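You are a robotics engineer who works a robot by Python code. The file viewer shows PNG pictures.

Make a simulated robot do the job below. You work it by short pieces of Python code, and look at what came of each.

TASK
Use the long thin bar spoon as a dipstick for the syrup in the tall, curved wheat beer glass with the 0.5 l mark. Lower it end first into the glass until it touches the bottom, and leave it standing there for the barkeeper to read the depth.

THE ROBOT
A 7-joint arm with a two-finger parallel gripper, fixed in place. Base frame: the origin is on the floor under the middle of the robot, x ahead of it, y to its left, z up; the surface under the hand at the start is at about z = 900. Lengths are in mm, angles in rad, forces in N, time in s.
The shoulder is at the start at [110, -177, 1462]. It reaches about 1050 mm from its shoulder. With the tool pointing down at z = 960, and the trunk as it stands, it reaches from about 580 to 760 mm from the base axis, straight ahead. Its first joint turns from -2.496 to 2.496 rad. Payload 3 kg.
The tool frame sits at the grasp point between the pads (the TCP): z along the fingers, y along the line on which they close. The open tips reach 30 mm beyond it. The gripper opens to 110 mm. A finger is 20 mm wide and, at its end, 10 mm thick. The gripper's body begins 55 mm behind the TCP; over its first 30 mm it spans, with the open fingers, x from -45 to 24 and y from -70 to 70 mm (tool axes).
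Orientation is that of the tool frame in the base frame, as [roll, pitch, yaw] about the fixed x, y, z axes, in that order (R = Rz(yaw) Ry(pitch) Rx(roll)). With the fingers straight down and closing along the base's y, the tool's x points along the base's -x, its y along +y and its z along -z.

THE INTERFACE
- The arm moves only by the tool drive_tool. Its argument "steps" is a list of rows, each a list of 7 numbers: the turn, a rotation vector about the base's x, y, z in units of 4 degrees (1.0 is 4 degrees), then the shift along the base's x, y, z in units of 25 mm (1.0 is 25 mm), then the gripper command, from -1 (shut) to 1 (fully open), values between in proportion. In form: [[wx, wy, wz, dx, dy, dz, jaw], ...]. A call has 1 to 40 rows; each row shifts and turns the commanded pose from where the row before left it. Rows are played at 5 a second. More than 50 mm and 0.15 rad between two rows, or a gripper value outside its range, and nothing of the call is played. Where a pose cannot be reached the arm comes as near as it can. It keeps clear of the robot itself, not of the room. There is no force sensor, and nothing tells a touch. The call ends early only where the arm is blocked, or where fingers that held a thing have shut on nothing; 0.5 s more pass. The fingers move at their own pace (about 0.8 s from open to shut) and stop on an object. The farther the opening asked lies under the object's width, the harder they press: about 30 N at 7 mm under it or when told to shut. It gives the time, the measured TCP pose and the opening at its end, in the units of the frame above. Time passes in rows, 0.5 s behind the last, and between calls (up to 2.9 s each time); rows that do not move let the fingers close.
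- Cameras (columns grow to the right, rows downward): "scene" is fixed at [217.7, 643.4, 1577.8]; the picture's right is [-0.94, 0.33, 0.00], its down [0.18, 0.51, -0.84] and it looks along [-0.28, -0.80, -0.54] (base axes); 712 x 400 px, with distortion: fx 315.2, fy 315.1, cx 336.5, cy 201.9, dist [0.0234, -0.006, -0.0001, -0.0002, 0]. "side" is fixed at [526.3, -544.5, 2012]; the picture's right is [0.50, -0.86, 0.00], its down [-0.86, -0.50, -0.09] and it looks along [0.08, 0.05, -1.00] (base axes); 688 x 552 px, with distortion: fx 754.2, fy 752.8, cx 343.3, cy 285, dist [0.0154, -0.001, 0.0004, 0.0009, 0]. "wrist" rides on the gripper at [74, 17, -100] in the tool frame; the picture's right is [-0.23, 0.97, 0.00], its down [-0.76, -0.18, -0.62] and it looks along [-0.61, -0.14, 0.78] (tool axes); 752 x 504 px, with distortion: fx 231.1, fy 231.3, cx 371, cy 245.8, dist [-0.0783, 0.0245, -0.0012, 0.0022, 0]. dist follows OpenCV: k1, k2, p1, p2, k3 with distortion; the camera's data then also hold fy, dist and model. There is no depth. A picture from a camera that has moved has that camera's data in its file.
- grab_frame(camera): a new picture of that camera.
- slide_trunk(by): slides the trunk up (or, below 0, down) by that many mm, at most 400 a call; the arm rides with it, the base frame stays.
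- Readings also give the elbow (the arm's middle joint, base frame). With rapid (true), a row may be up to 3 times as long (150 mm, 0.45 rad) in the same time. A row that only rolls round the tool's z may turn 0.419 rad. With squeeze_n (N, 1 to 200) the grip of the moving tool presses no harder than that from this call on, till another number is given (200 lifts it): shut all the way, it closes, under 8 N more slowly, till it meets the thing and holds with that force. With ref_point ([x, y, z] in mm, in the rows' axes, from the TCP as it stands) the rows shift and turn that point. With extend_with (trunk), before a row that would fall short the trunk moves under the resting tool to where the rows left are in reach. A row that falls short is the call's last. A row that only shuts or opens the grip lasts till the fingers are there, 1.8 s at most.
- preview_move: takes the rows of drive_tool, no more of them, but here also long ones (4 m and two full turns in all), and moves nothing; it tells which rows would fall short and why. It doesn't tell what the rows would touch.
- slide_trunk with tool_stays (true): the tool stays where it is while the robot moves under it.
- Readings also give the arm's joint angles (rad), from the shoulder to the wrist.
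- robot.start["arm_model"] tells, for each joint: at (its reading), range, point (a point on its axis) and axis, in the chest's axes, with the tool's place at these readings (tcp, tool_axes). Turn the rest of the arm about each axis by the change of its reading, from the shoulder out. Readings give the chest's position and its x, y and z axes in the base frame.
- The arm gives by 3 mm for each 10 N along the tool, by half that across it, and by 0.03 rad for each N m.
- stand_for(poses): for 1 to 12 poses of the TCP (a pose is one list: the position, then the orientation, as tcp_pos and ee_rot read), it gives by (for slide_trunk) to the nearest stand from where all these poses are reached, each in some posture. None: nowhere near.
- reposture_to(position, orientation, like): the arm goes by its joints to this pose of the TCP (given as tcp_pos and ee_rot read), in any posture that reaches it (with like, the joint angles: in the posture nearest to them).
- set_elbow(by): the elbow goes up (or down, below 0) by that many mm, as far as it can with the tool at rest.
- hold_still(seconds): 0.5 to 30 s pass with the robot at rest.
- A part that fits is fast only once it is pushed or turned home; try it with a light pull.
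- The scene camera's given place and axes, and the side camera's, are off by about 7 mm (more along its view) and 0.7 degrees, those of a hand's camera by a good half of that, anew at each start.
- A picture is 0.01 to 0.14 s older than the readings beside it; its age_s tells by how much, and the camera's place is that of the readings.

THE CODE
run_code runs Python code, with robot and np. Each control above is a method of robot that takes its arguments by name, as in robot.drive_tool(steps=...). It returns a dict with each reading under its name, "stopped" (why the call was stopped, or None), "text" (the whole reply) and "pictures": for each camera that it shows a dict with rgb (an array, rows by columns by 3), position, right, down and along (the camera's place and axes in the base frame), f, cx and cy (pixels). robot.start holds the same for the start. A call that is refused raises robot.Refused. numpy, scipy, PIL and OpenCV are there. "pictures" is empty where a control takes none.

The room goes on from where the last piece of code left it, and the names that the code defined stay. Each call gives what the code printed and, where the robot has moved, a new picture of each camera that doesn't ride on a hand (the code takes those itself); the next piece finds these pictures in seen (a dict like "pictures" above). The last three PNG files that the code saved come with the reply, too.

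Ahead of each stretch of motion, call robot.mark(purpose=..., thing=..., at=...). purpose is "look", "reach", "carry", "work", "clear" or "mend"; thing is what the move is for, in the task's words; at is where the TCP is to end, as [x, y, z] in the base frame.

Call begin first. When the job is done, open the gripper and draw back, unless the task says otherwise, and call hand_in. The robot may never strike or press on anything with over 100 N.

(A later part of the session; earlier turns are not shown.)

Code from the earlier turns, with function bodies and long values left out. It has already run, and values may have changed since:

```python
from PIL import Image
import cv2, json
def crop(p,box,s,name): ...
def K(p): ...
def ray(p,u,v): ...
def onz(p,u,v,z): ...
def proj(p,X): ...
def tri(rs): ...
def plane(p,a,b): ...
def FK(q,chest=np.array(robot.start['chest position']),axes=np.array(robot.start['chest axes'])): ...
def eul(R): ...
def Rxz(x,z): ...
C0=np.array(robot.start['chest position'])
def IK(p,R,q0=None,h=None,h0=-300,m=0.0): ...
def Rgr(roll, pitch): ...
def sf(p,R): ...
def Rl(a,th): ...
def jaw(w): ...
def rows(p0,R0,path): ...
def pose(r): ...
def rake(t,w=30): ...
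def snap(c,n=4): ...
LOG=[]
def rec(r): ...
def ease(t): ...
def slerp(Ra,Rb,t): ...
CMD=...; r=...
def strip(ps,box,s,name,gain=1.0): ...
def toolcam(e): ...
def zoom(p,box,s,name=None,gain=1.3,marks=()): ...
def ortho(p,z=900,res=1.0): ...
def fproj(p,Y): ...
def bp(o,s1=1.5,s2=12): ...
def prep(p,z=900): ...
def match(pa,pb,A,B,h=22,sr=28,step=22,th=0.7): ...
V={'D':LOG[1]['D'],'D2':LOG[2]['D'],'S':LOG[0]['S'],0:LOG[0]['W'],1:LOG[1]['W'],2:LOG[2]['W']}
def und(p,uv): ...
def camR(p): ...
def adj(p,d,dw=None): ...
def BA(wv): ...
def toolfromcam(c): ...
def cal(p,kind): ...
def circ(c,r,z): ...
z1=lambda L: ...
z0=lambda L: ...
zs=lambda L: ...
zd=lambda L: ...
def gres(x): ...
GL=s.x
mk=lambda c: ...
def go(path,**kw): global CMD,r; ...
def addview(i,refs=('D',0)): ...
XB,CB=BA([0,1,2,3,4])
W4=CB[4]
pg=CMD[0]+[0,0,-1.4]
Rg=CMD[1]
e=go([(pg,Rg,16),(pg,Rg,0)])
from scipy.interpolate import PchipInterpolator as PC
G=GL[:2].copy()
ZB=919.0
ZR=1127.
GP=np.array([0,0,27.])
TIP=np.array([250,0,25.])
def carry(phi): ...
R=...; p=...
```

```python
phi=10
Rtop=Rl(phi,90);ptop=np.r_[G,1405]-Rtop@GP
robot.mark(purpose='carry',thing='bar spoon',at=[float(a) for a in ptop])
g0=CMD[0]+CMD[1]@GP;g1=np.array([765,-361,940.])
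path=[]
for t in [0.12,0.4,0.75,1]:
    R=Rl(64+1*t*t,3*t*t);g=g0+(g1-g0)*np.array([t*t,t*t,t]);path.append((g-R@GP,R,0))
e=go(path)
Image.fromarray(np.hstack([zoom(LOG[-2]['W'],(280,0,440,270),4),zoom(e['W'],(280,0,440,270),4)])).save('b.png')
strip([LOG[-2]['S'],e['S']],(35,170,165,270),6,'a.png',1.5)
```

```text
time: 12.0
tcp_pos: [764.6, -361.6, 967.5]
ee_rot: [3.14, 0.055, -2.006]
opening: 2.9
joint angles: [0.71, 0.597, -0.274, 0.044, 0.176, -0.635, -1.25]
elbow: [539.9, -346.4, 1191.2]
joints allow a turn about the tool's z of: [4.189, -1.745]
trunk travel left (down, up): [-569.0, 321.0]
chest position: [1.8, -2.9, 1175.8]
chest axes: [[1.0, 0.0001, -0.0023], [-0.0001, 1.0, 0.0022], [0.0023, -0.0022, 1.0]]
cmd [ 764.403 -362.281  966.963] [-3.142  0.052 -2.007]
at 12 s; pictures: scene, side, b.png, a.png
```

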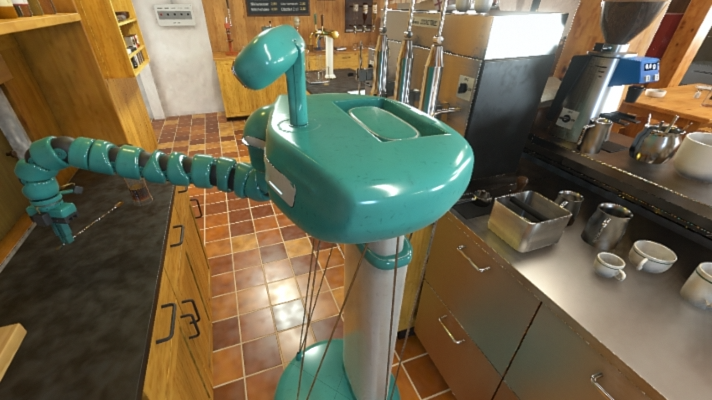

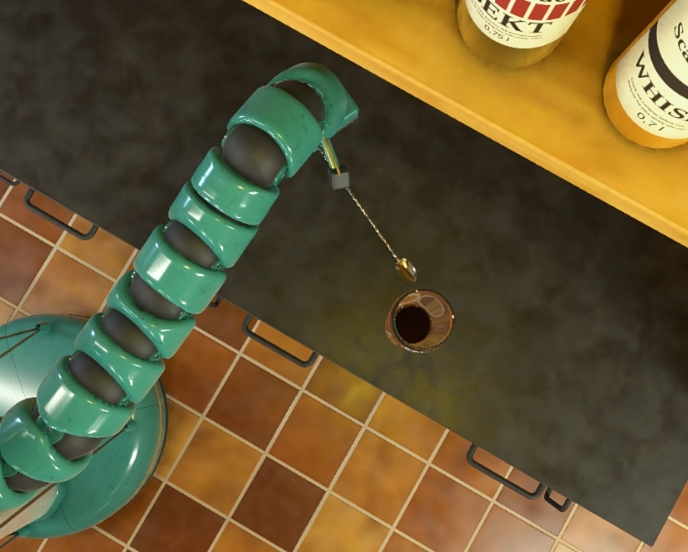

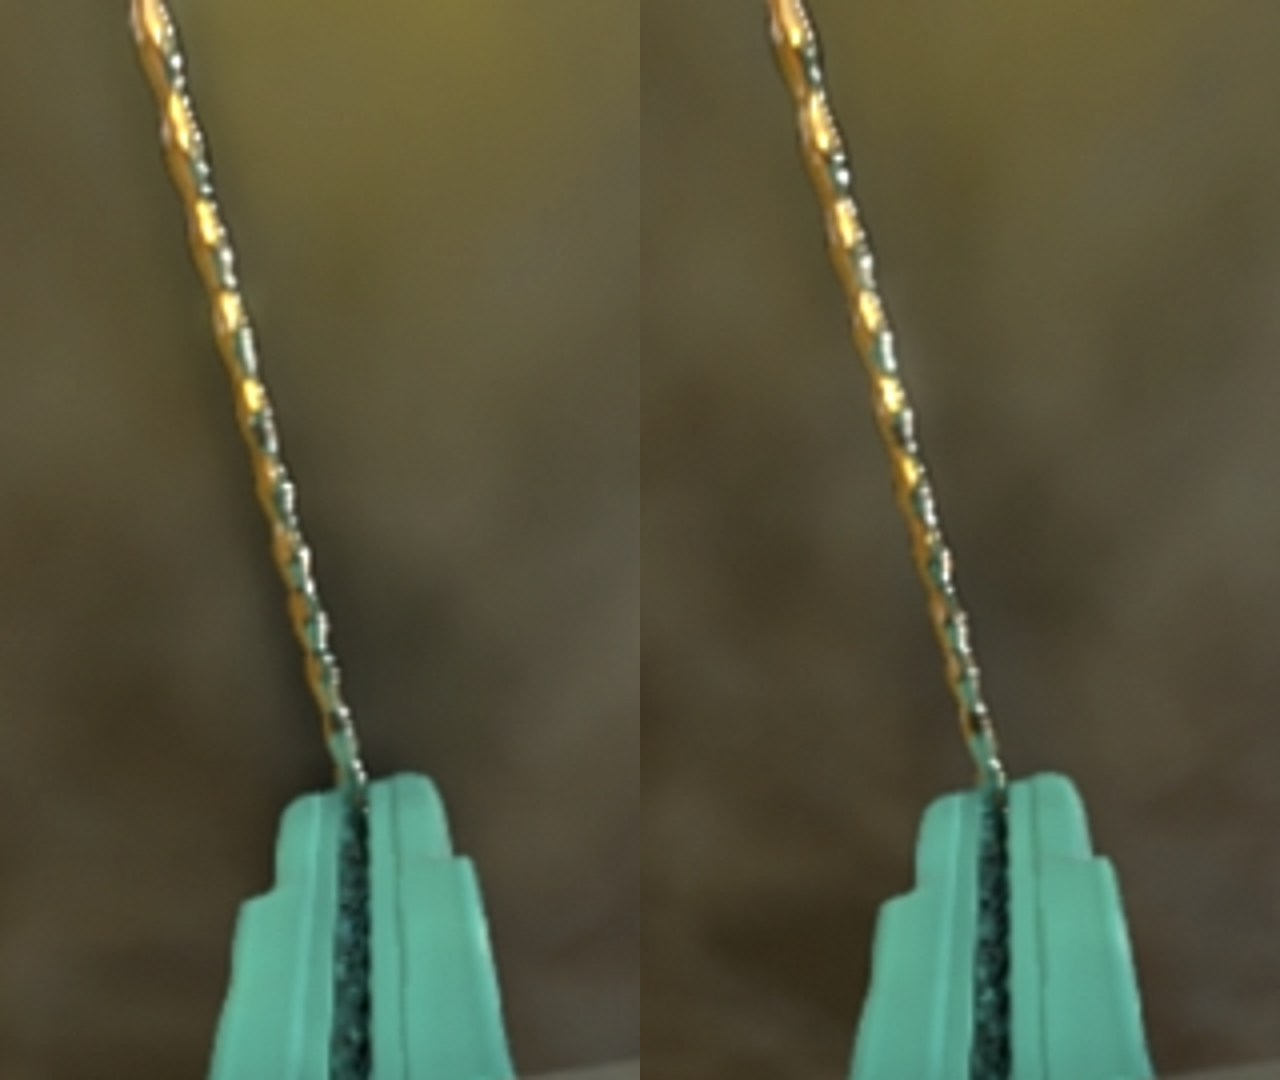

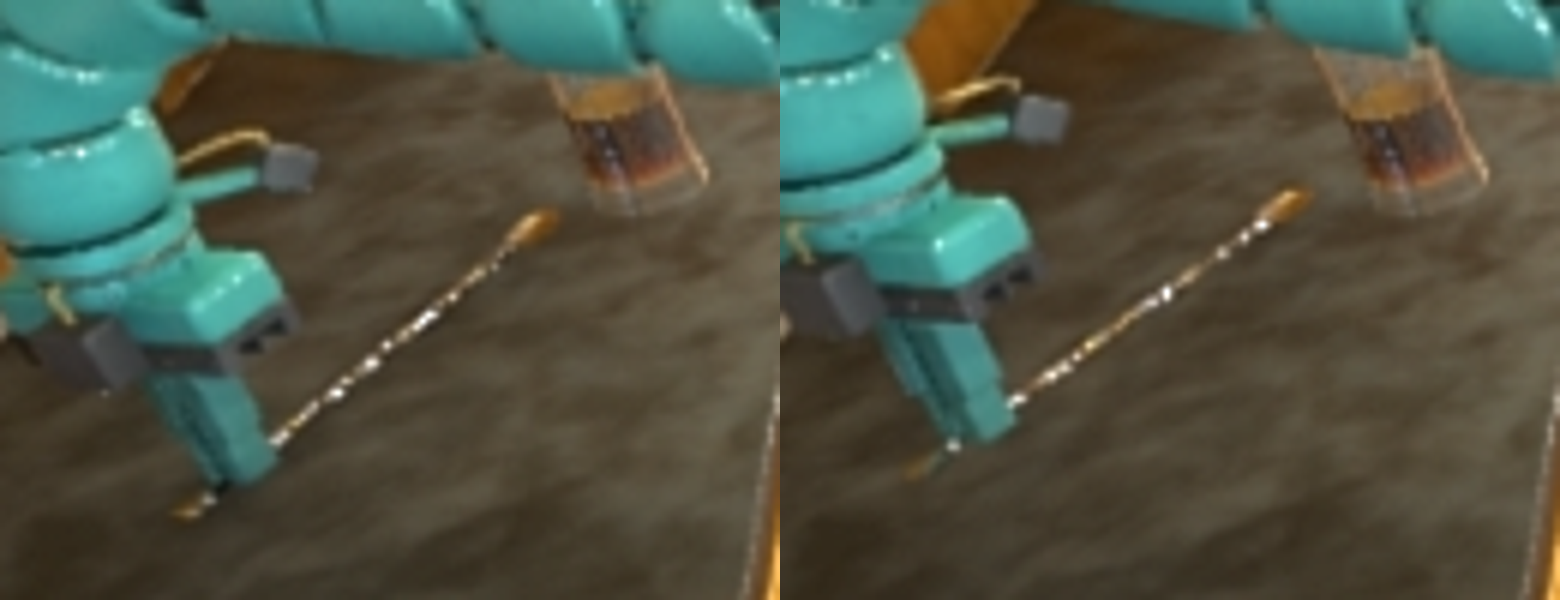

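```python
Sc,Dc=CB['S'],CB['D']
p,R=pose(r)
tp,er=tri([ray(Sc,35+(1311-780)/6-.5,170+192/6-.5),ray(Dc,414,280.5)]);print('tip in tool',R.T@(tp-p),er)
kn=np.array([[765,-361,940,65,3],[762,-358,1020,65,17],[730,-375,1160,56,47],[672,-425,1305,34,74],[625,-515,1398,16,87],[G[0]+2,G[1],1405,phi,90]])
d=np.r_[0,np.cumsum(np.linalg.norm(np.diff(kn[:,:3],axis=0),axis=1))];f=PC(d,kn)
N=28
vel=np.minimum(1,np.minimum((np.arange(N)+.7)/4,(N-np.arange(N)-.4)/5));ss=np.cumsum(vel)/vel.sum()*d[-1]
path=[];cl=[]
for s_ in ss:
    k_=f(s_);R=Rl(k_[3],k_[4]);p=k_[:3]-R@GP;path.append((p,R,0));tp=p+R@TIP
    cl.append((round(np.hypot(max(0,np.linalg.norm(tp[:2]-G)-43),max(0,tp[2]-ZR))),round(tp[2])))
print(cl);st=np.array(rows(*CMD,path));print(np.linalg.norm(st[:,:3],axis=1).max()*4,np.linalg.norm(st[:,3:6],axis=1).max()*25)
if min(c[0] for c in cl)>15 and min(c[1] for c in cl)>920:
    e=go(path)
    p,R=pose(r)
    zoom(e['S'],(60,20,200,215),6,'a.png',marks=proj(Sc,[p+R@TIP,p+R@GP]))
    zoom(e['D'],(360,250,500,390),7,'b.png',marks=proj(Dc,[p+R@TIP,p+R@GP]))
    crop(e['W'],(0,0,752,504),1.7,'c.png')
```

```text
tip in tool [248.066  -2.424  29.2  ] [1.5, 1.5]
[(16, 930), (17, 933), (18, 938), (20, 944), (24, 950), (26, 954), (29, 958), (34, 962), (41, 967), (51, 975), (62, 985), (73, 997), (83, 1010), (93, 1024), (99, 1039), (103, 1055), (103, 1072), (100, 1091), (92, 1111), (80, 1129), (67, 1143), (51, 1149), (35, 1152), (27, 1153), (27, 1154), (28, 1155), (28, 1155), (28, 1155)]
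6.01101989791627 27.84835997699207
time: 18.8
tcp_pos: [580.6, -614.3, 1403.5]
ee_rot: [-2.578, 1.567, -2.405]
opening: 2.9
joint angles: [1.428, 0.546, -0.176, 0.274, 1.281, -0.475, -0.391]
elbow: [260.8, -585.8, 1216.3]
joints allow a turn about the tool's z of: [3.665, -2.618]
trunk travel left (down, up): [-569.0, 321.0]
chest position: [0.8, -5.0, 1178.6]
chest axes: [[1.0, 0.0, -0.0011], [0.0, 1.0, 0.0033], [0.0011, -0.0033, 1.0]]
cmd [ 580.659 -615.912 1405.   ] [-0.175  1.571  0.   ]
at 19 s; pictures: scene, side, a.png, b.png, c.png
```

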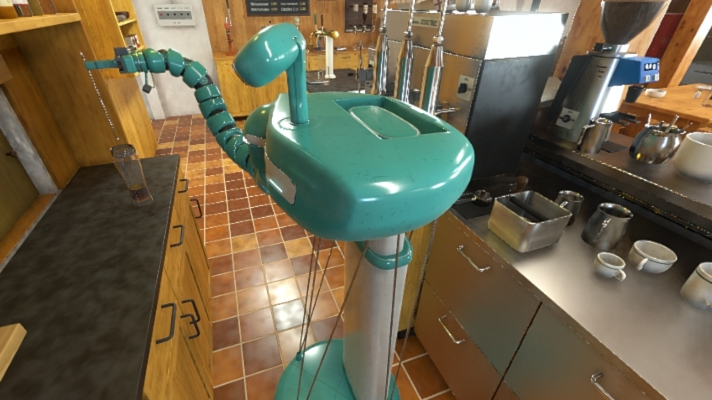

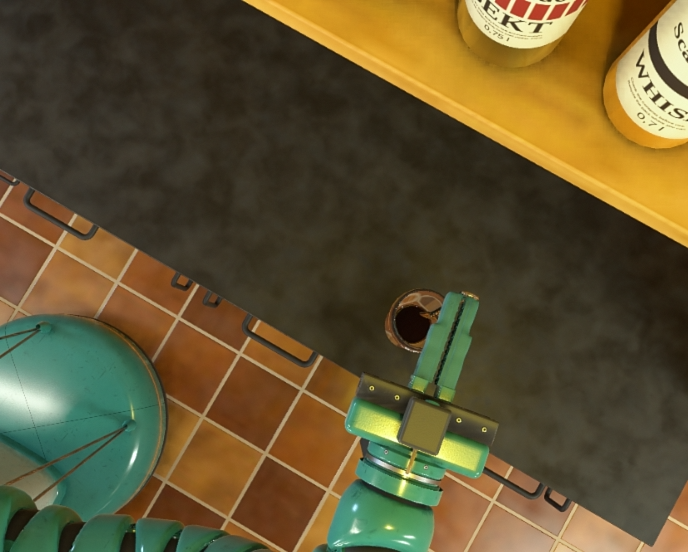

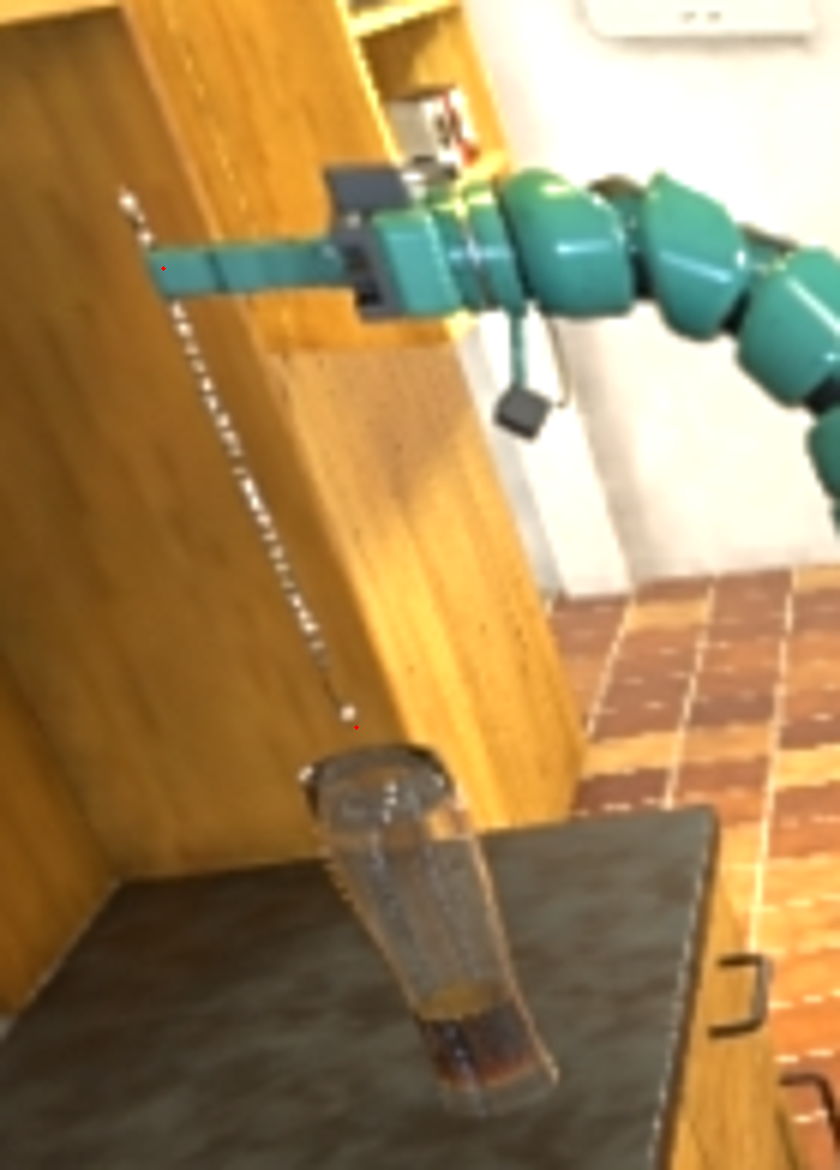

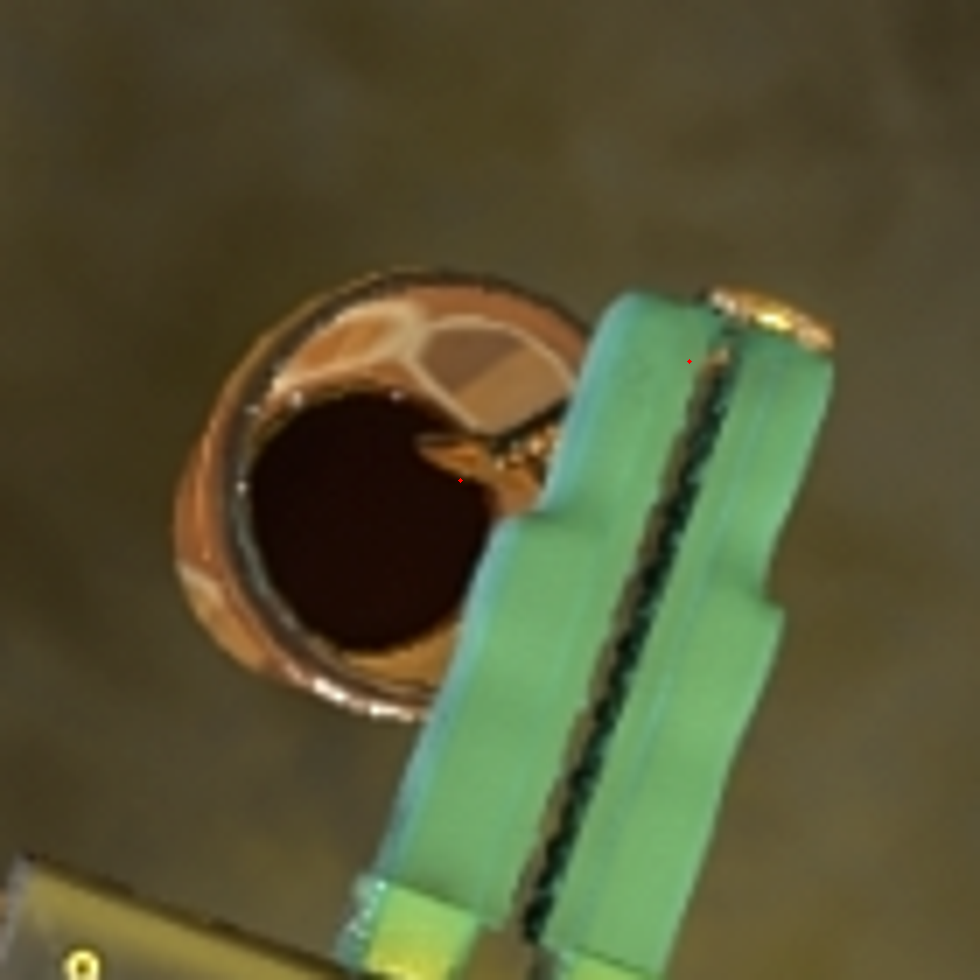

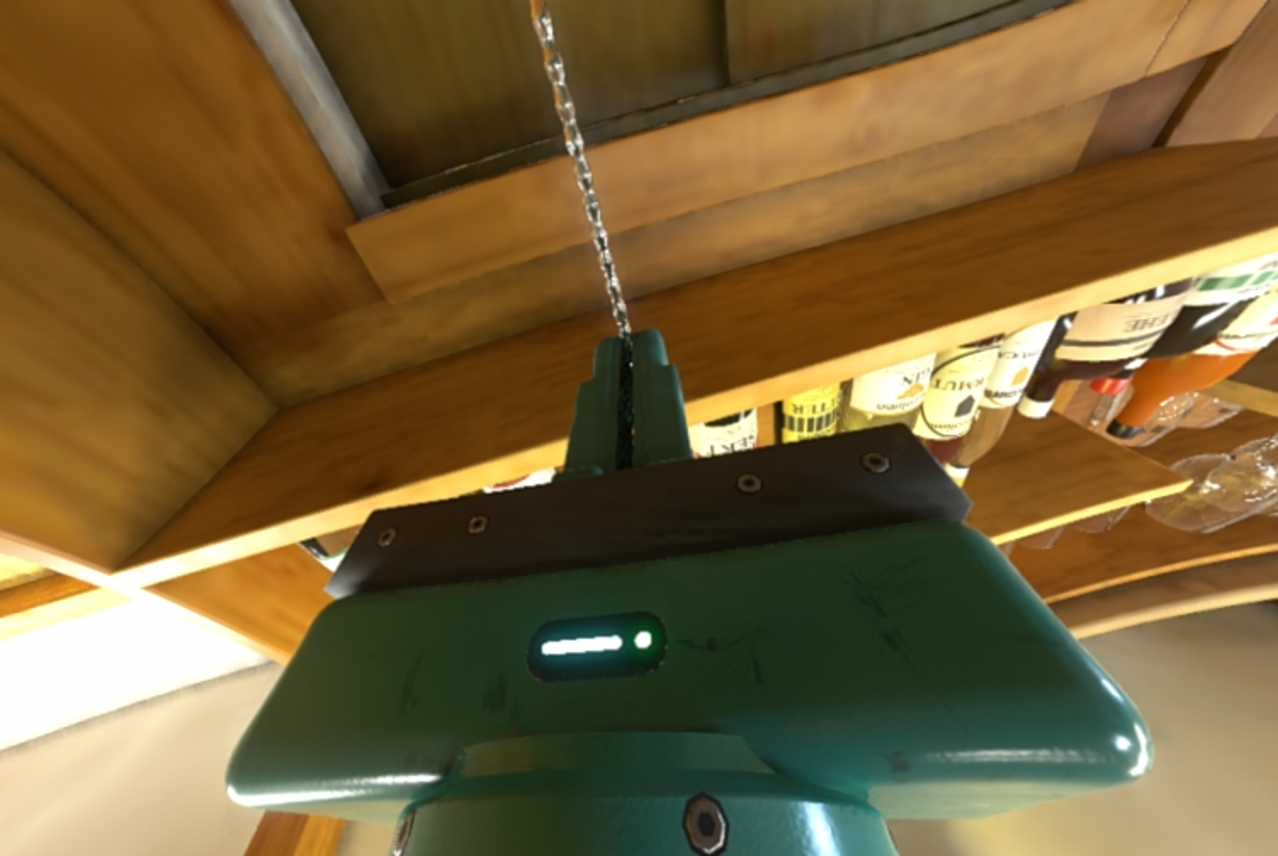

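```python
TIP=np.array([249,-0.5,27.5]);ZB=920.
ef=np.array([np.cos(np.radians(phi)),np.sin(np.radians(phi)),0])
t0=CMD[0]+CMD[1]@TIP
t1=np.r_[G,ZB+8]-1*ef
N=14
vel=np.minimum(1,np.minimum((np.arange(N)+.7)/3,(N-np.arange(N)-.4)/5));ss=np.cumsum(vel)/vel.sum()
path=[]
for t in ss:
    R=Rl(phi,90-6.5*t**2);tp=t0+(t1-t0)*np.array([min(1,3*t),min(1,3*t),t]);path.append((tp-R@TIP,R,0))
robot.mark(purpose='carry',thing='bar spoon into the wheat beer glass',at=[float(a) for a in path[-1][0]-[0,0,8]])
e=go(path)
p,R=pose(r);print('tip',p+R@TIP);p,R=toolfromcam(cal(e['W'],'W'));print('tip',p+R@TIP)
zoom(e['S'],(80,90,200,215),8,'a.png',marks=proj(Sc,[p+R@TIP,p+R@GP]))
zoom(e['D'],(360,250,500,390),7,'b.png',marks=proj(Dc,[p+R@TIP,p+R@GP]))
zoom(e['W'],(200,0,520,240),4,'c.png',marks=proj(cal(e['W'],'W'),circ(G,37,1126)))
```

```text
time: 22.1
tcp_pos: [605.2, -609.7, 1178.4]
ee_rot: [-3.116, 1.457, -2.946]
opening: 2.9
joint angles: [1.276, 0.356, -0.14, 0.384, 1.127, -0.532, -0.538]
elbow: [292.4, -550.6, 1028.5]
joints allow a turn about the tool's z of: [3.665, -2.443]
trunk travel left (down, up): [-569.0, 321.0]
chest position: [0.9, -4.7, 1178.6]
chest axes: [[1.0, 0.0, -0.0011], [0.0, 1.0, 0.0031], [0.0011, -0.0031, 1.0]]
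cmd [ 605.028 -610.754 1178.512] [-3.142  1.457 -2.967]
tip [ 604.479 -611.07   927.89 ]
tip [ 603.898 -610.42   926.687]
at 22 s; pictures: scene, side, a.png, b.png, c.png
```

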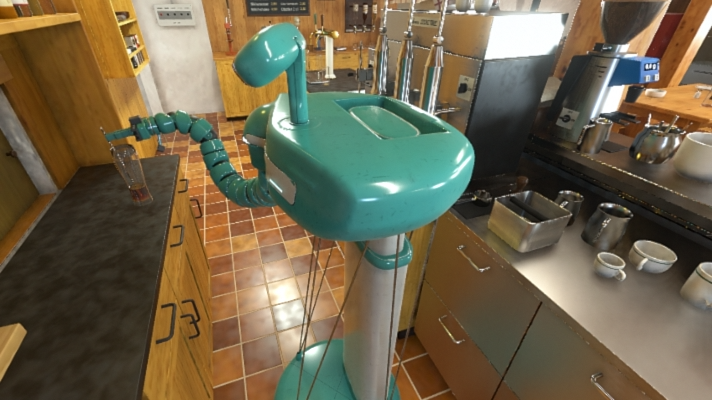

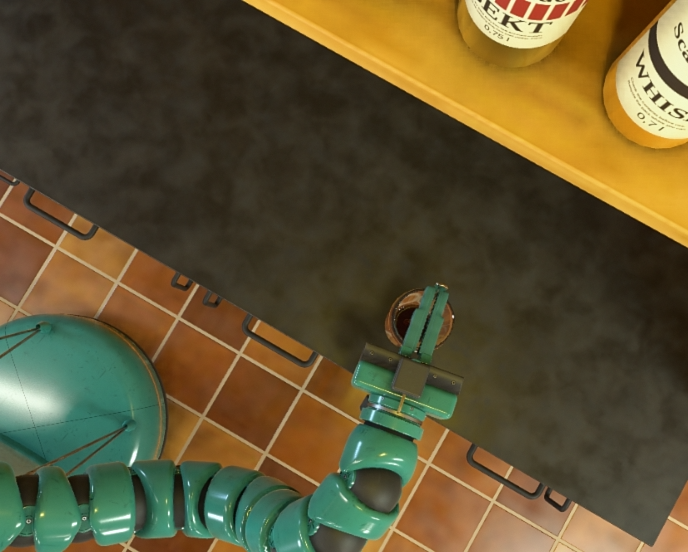

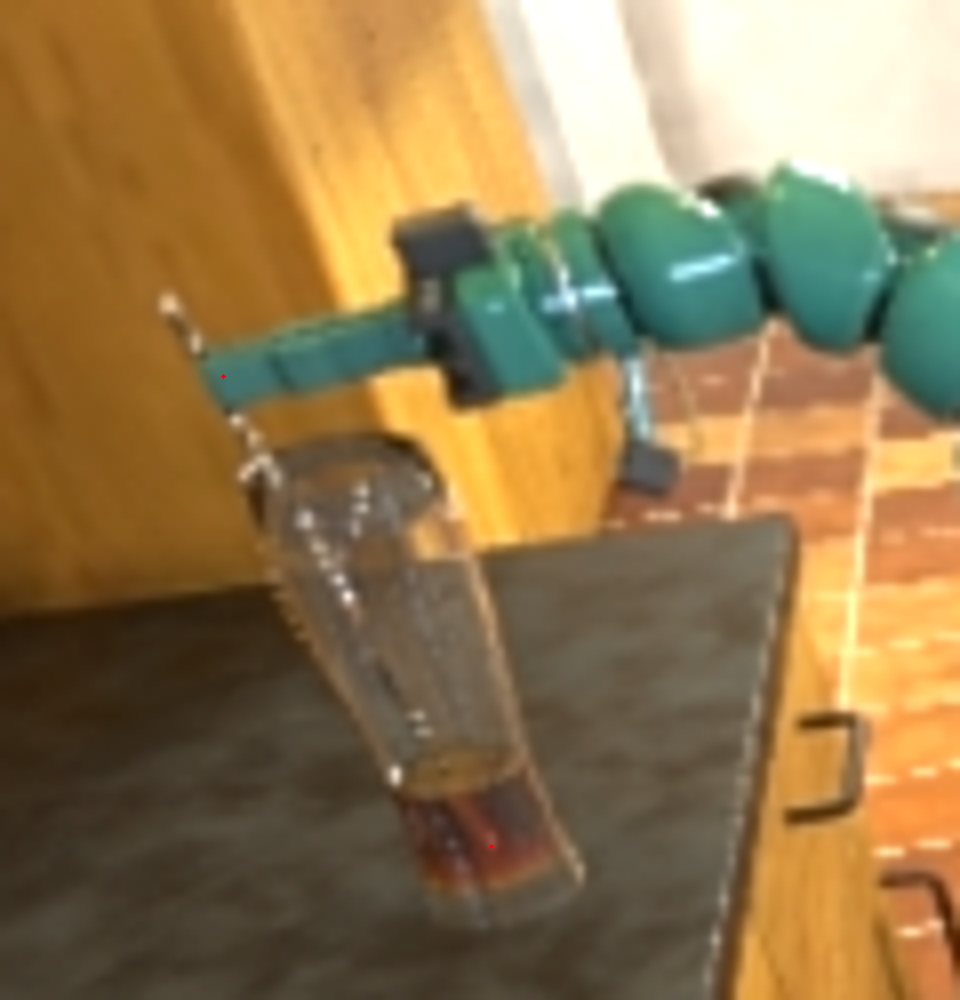

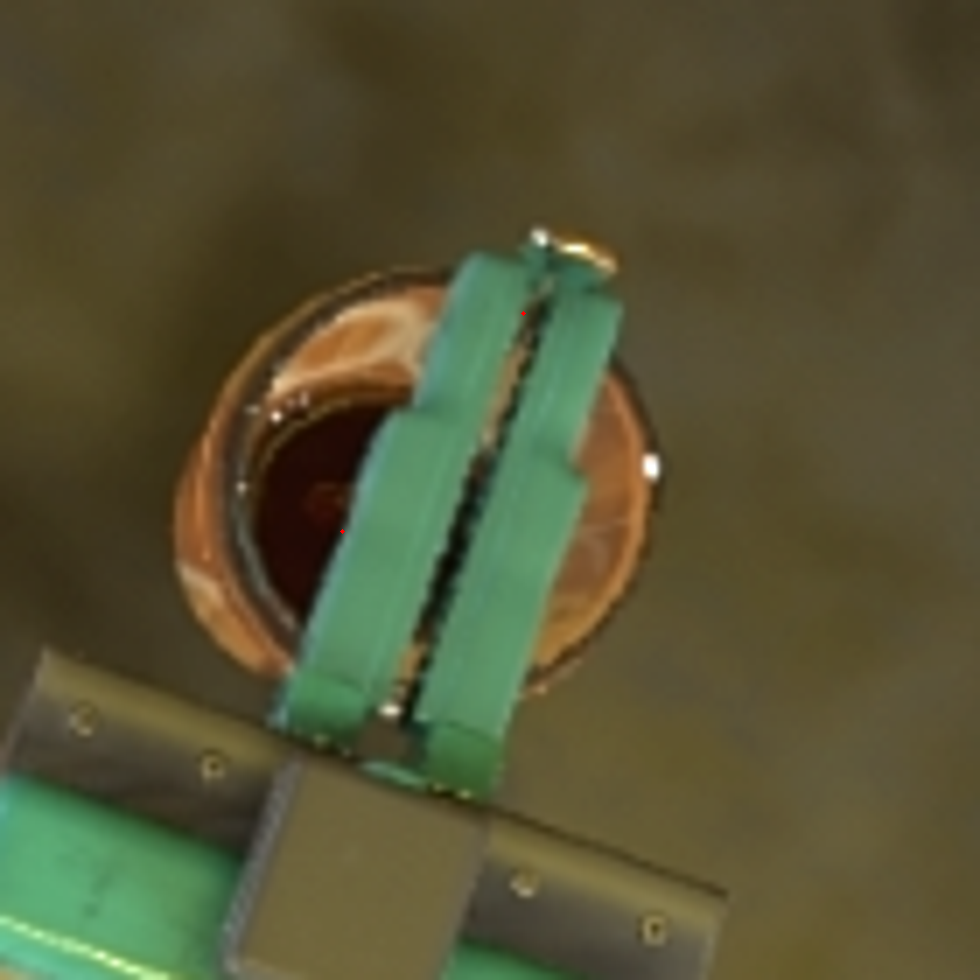

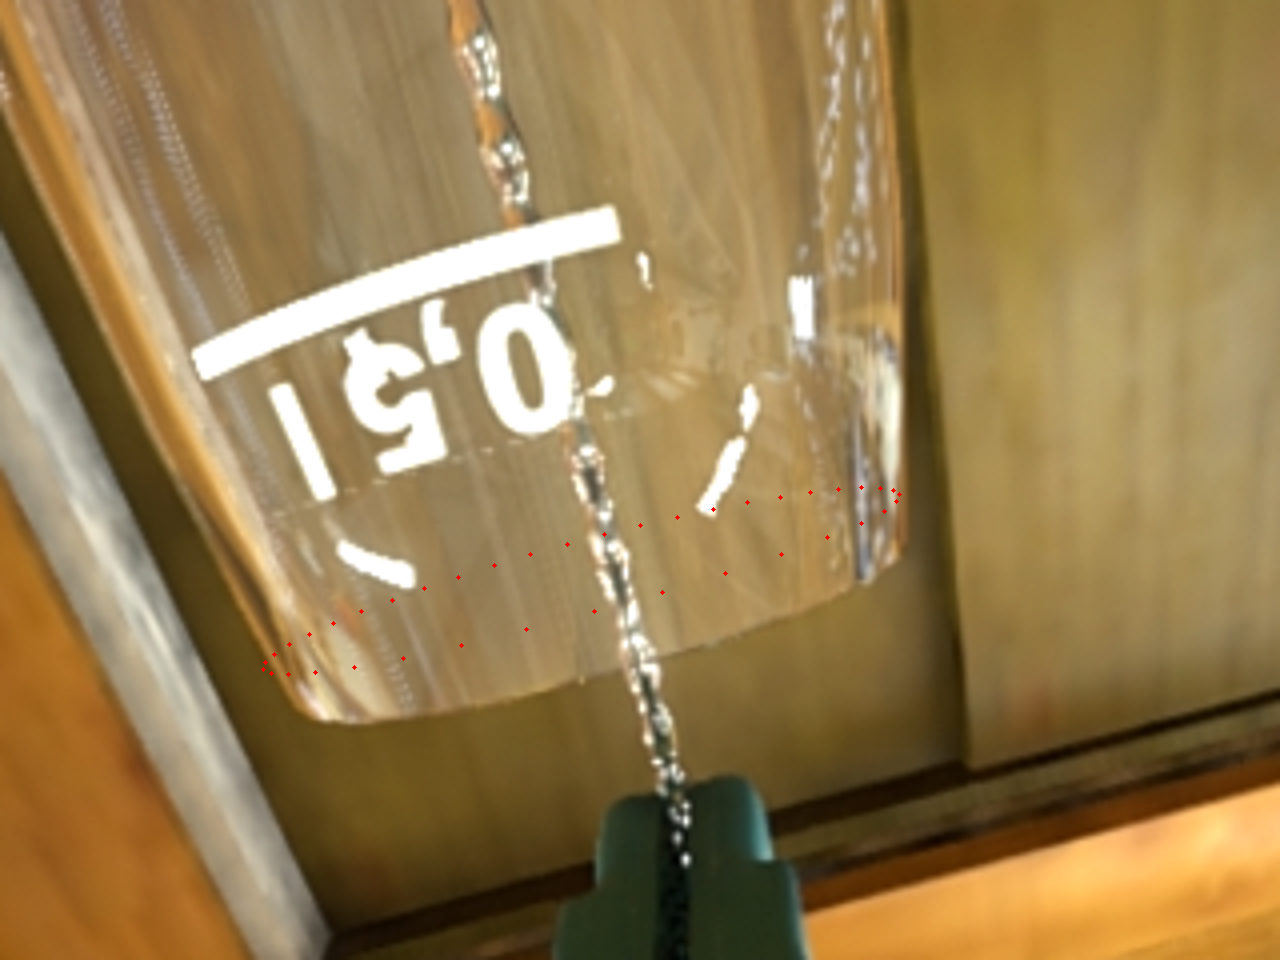

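```python
t0=CMD[0]+CMD[1]@TIP;t1=t0-[0,0,9.5]
path=[]
for t in [0.25,0.6,0.85,1]:
    R=Rl(phi,83.5-1.2*min(1,t/0.85));path.append((t0+(t1-t0)*t-R@TIP,R,0))
e=go(path)
p,R=pose(r);print('tip',p+R@TIP);p,R=toolfromcam(cal(e['W'],'W'));print('tip',p+R@TIP)
def markpos(Wp):
    m=(Wp['f32'].min(2)>185).astype(np.uint8);m[:, :230]=0;m[:,370:]=0;m[130:]=0
    m=cv2.morphologyEx(m,cv2.MORPH_OPEN,np.ones((4,4),np.uint8))
    n,lab,stt,cen=cv2.connectedComponentsWithStats(m);i=1+np.argmax(stt[1:,2]);return cen[i],stt[i]
def markz(e):
    Wc=cal(e['W'],'W');uv,s_=markpos(e['W']);o,d_=ray(Wc,*uv)
    a=d_[:2]@d_[:2];b=d_[:2]@(o[:2]-G);c=(o[:2]-G)@(o[:2]-G)-38.5**2;X=o+d_*(-b-np.sqrt(b*b-a*c))/a
    p,R=toolfromcam(Wc);return uv,s_,X,(p+R@TIP)[2]-X[2]
print(markz(LOG[-2]));print(markz(e))
Image.fromarray(np.hstack([zoom(LOG[-2]['W'],(230,0,450,240),4,gain=1.1),zoom(e['W'],(230,0,450,240),4,gain=1.1)])).save('b.png')
```

```text
time: 23.1
tcp_pos: [608.2, -607.7, 1169.8]
ee_rot: [-3.118, 1.444, -2.946]
opening: 2.9
joint angles: [1.262, 0.354, -0.136, 0.382, 1.117, -0.534, -0.545]
elbow: [291.4, -545.7, 1025.5]
joints allow a turn about the tool's z of: [3.665, -2.443]
trunk travel left (down, up): [-569.0, 321.0]
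chest position: [0.2, -3.2, 1179.2]
chest axes: [[1.0, -0.0001, -0.0006], [0.0001, 1.0, 0.0026], [0.0006, -0.0026, 1.0]]
cmd [ 610.195 -609.843 1168.939] [-3.142  1.436 -2.967]
tip [ 604.276 -609.648  919.324]
tip [ 604.191 -610.378  920.453]
(array([301.944,  71.966]), array([250,  54, 105,  41, 889], dtype=int32), array([ 567.343, -617.963, 1102.022]), np.float64(-175.33477471865228))
(array([304.268, 103.055]), array([255,  83, 103,  48, 985], dtype=int32), array([ 567.493, -618.754, 1103.91 ]), np.float64(-183.45760066806793))
at 23 s; pictures: scene, side, b.png
```

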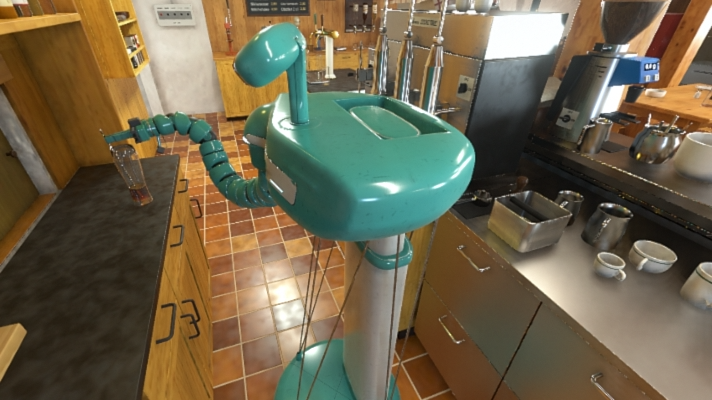

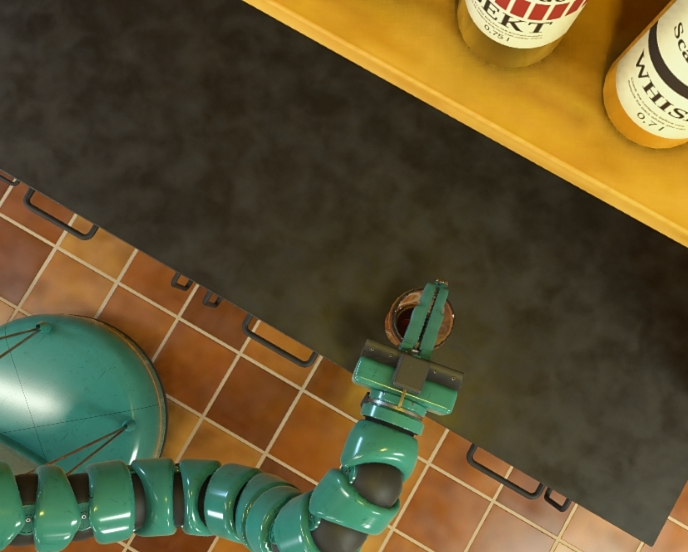

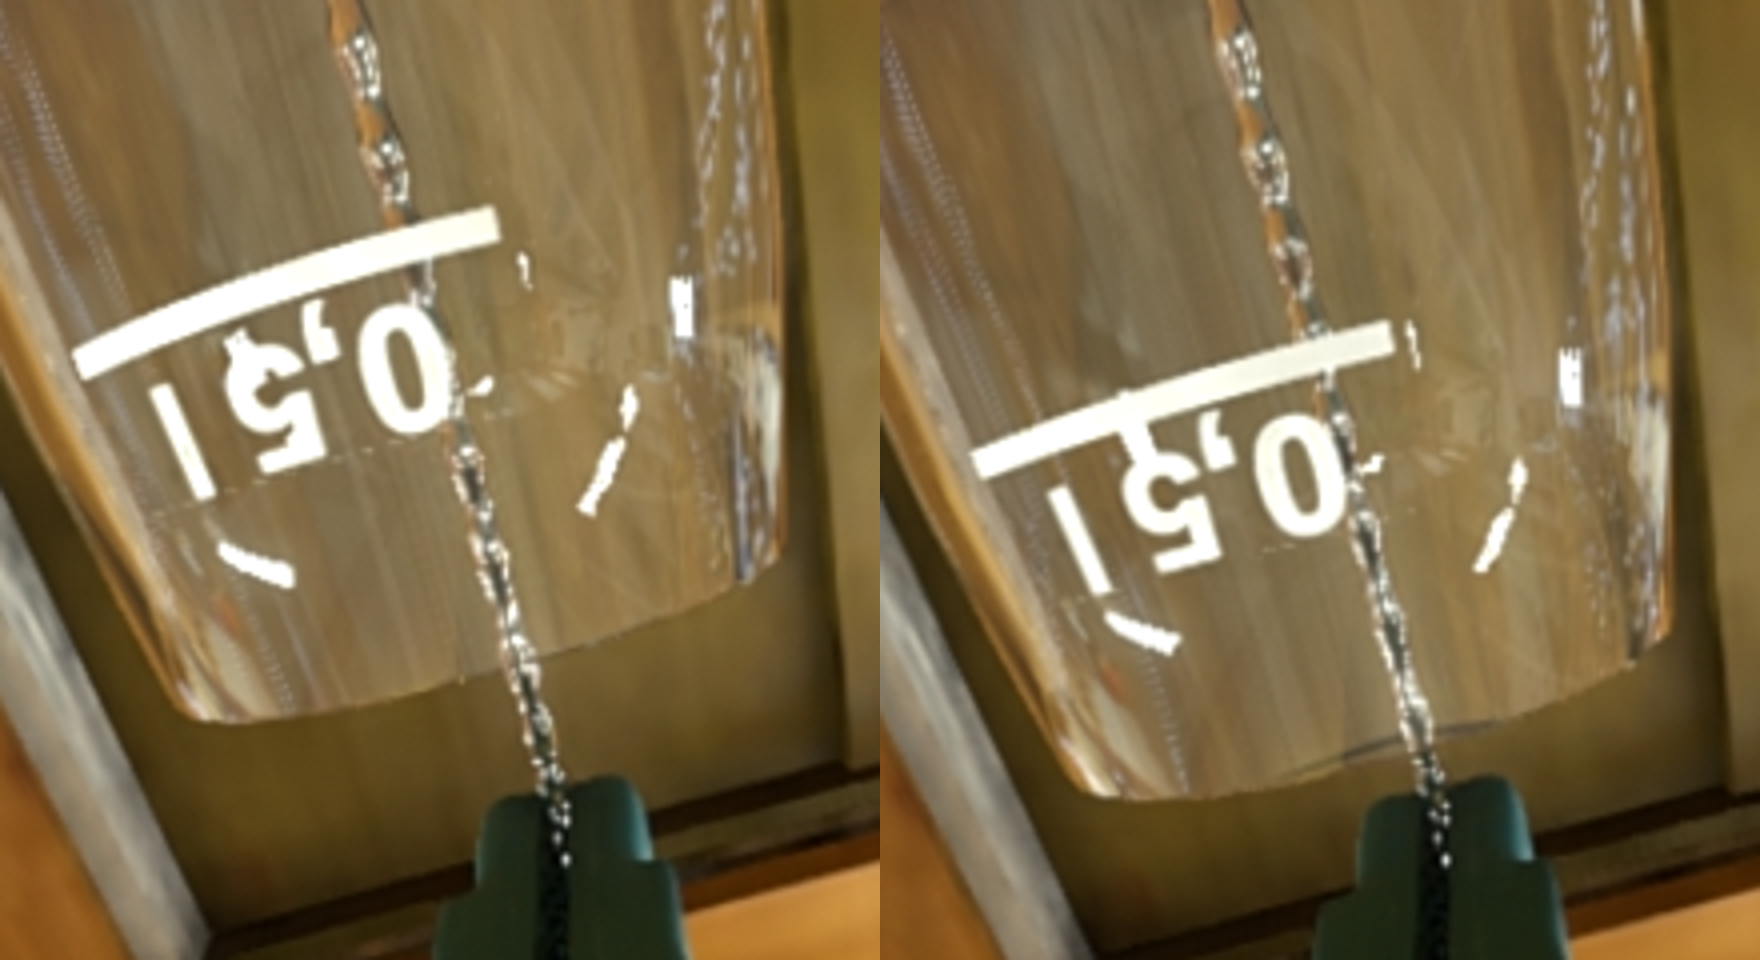

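```python
pb=CMD[0]-100*ef+[0,0,45]
robot.mark(purpose='clear',thing='bar spoon',at=[float(a) for a in pb])
e=go([(CMD[0],CMD[1],14),(CMD[0],CMD[1],34)])
zoom(e['S'],(80,90,200,215),8,'a.png')
zoom(e['D'],(360,250,500,390),7,'b.png')
Image.fromarray(np.hstack([zoom(LOG[-2]['W'],(230,0,450,280),4,gain=1.1),zoom(e['W'],(230,0,450,280),4,gain=1.1)])).save('c.png')
```

```text
time: 24.5
tcp_pos: [608.9, -608.7, 1167.9]
ee_rot: [3.116, 1.436, -2.996]
opening: 33.9
joint angles: [1.262, 0.354, -0.134, 0.384, 1.115, -0.536, -0.536]
elbow: [293.1, -548.1, 1024.6]
joints allow a turn about the tool's z of: [3.665, -2.443]
trunk travel left (down, up): [-569.0, 321.0]
chest position: [0.9, -3.3, 1178.6]
chest axes: [[1.0, 0.0, -0.0011], [0.0, 1.0, 0.0031], [0.0011, -0.0031, 1.0]]
cmd [ 610.195 -609.843 1168.939] [-3.142  1.436 -2.967]
at 25 s; pictures: scene, side, a.png, b.png, c.png
```

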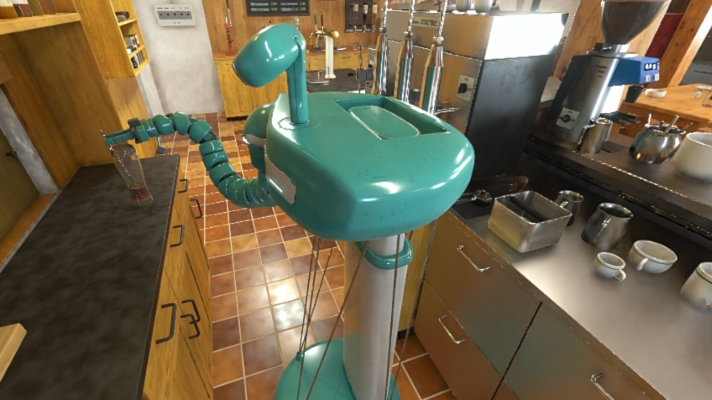

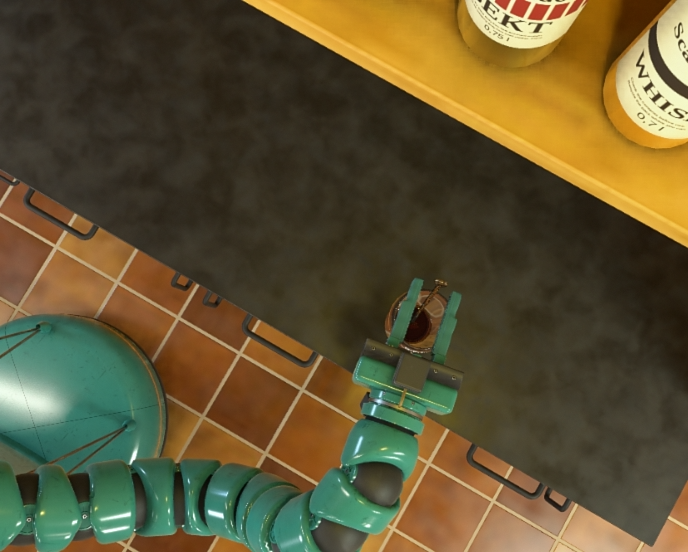

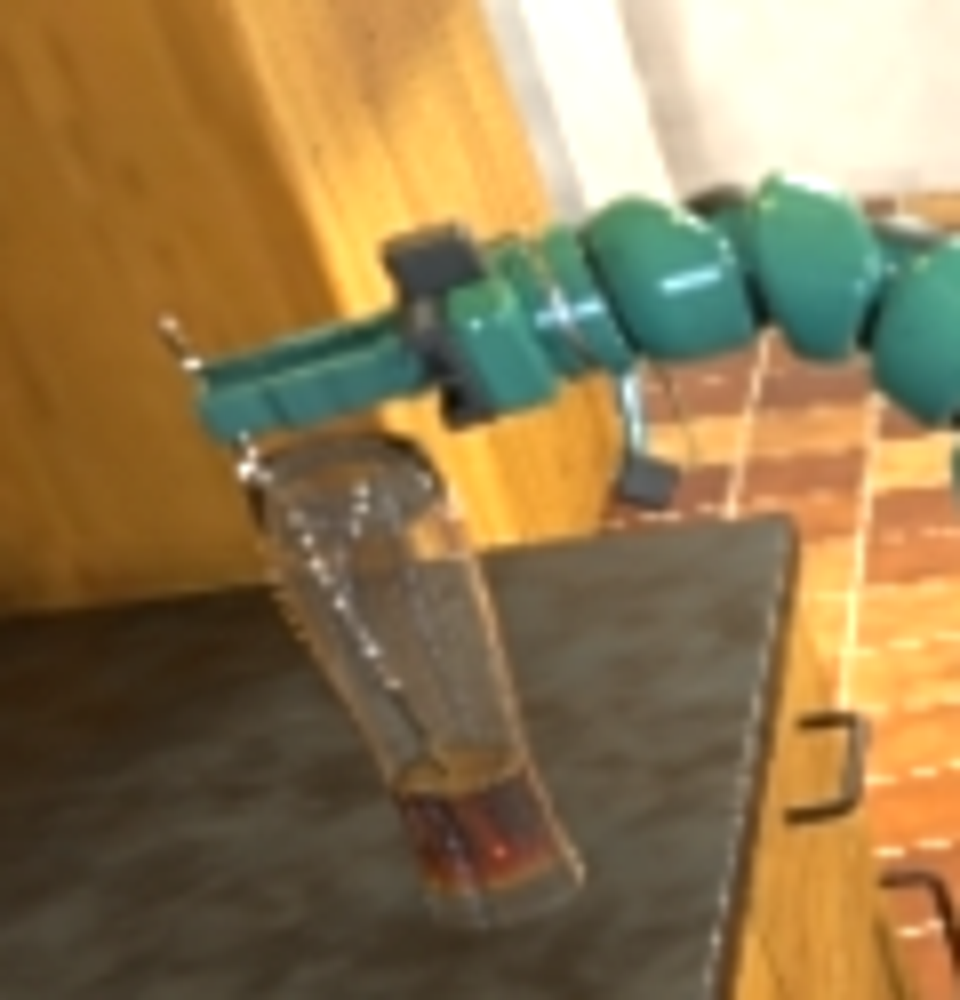

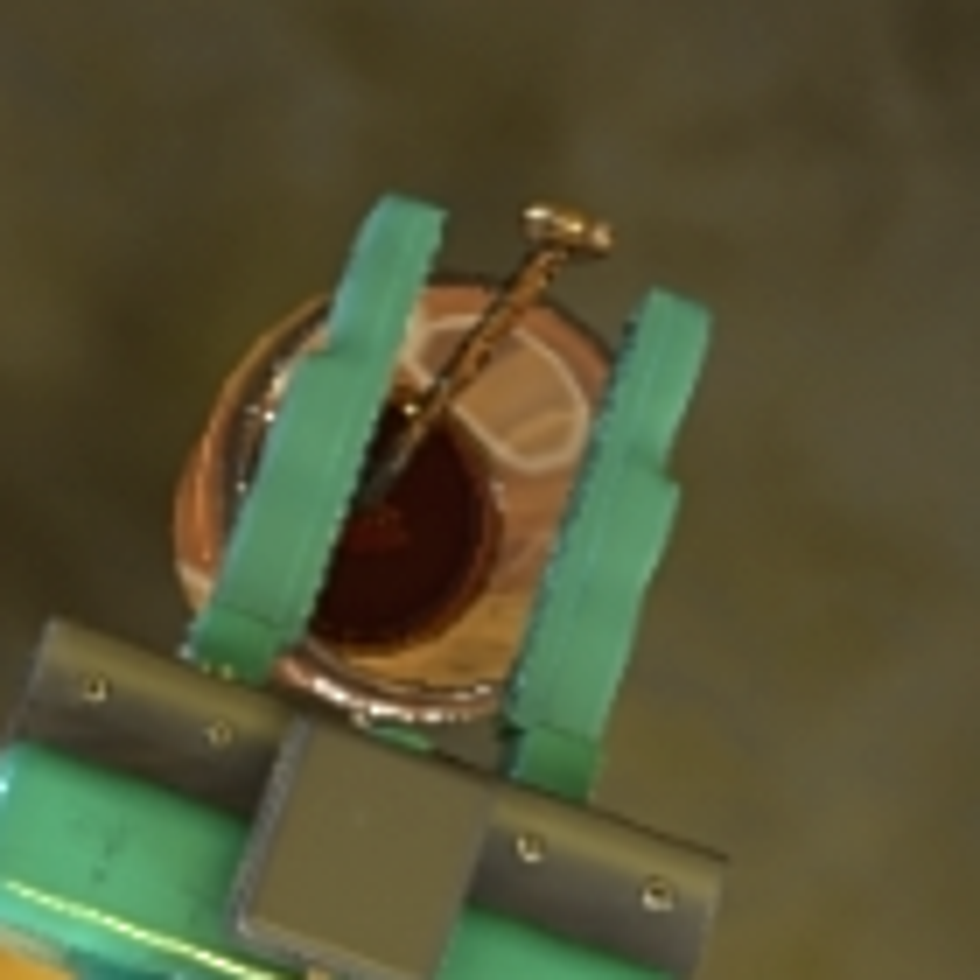

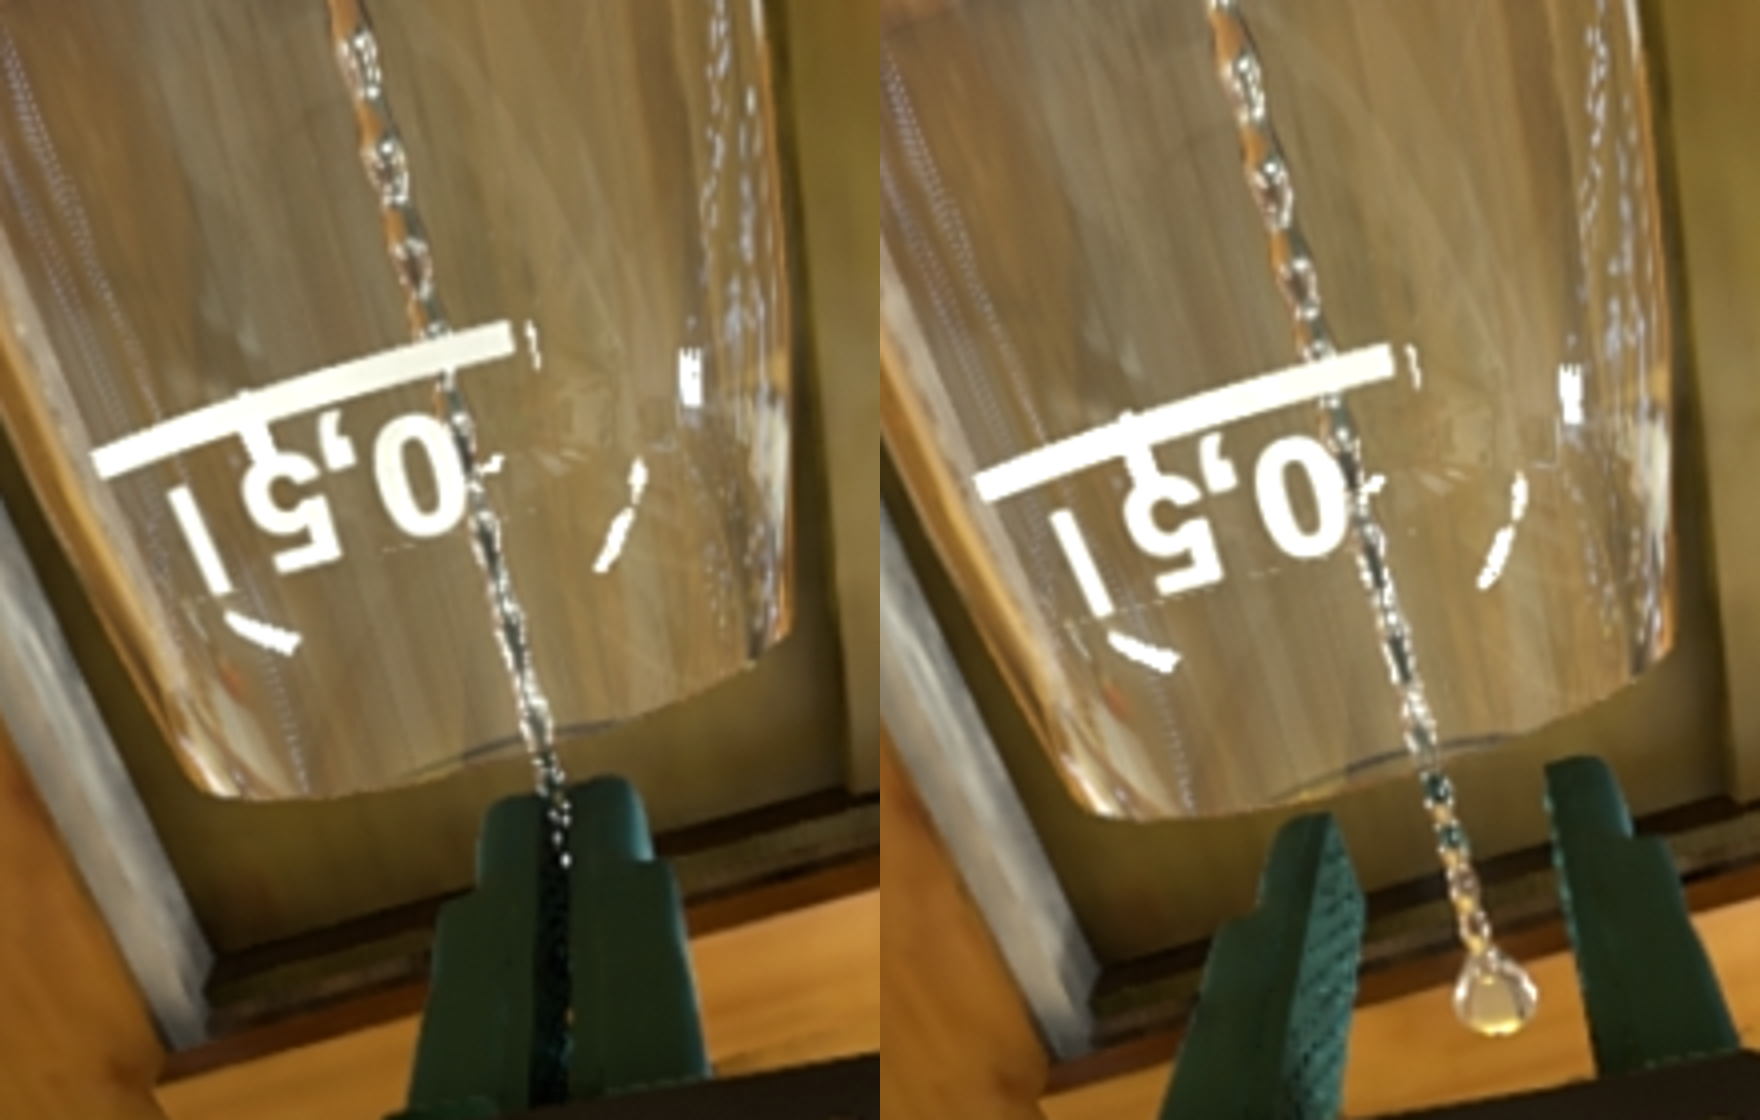

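```python
p0,R0=CMD;pb=p0-115*ef+[0,0,65]
robot.mark(purpose='clear',thing='bar spoon',at=[float(a) for a in pb])
N=7
e=go([(p0+(pb-p0)*ease(i/N),R0,34+76*min(1,i/5)) for i in range(1,N+1)])
if e:
    strip([LOG[0]['S'],e['S']],(85,110,185,215),8,'a.png',1.3)
    strip([LOG[0]['D'],e['D']],(370,265,470,365),8,'b.png',1.3)
    crop(e['W'],(0,0,752,504),1.7,'c.png')
```

```text
time: 26.7
tcp_pos: [494.5, -628.5, 1231.8]
ee_rot: [3.125, 1.441, -2.983]
opening: 109.9
joint angles: [1.515, 0.391, -0.157, 0.389, 1.314, -0.578, -0.415]
elbow: [205.7, -586.3, 1068.2]
joints allow a turn about the tool's z of: [3.665, -2.443]
trunk travel left (down, up): [-569.0, 321.0]
chest position: [0.4, -3.5, 1178.6]
chest axes: [[1.0, -0.0001, -0.0007], [0.0001, 1.0, 0.0032], [0.0007, -0.0032, 1.0]]
cmd [ 496.942 -629.813 1233.939] [-3.142  1.436 -2.967]
at 27 s; pictures: scene, side, a.png, b.png, c.png
```

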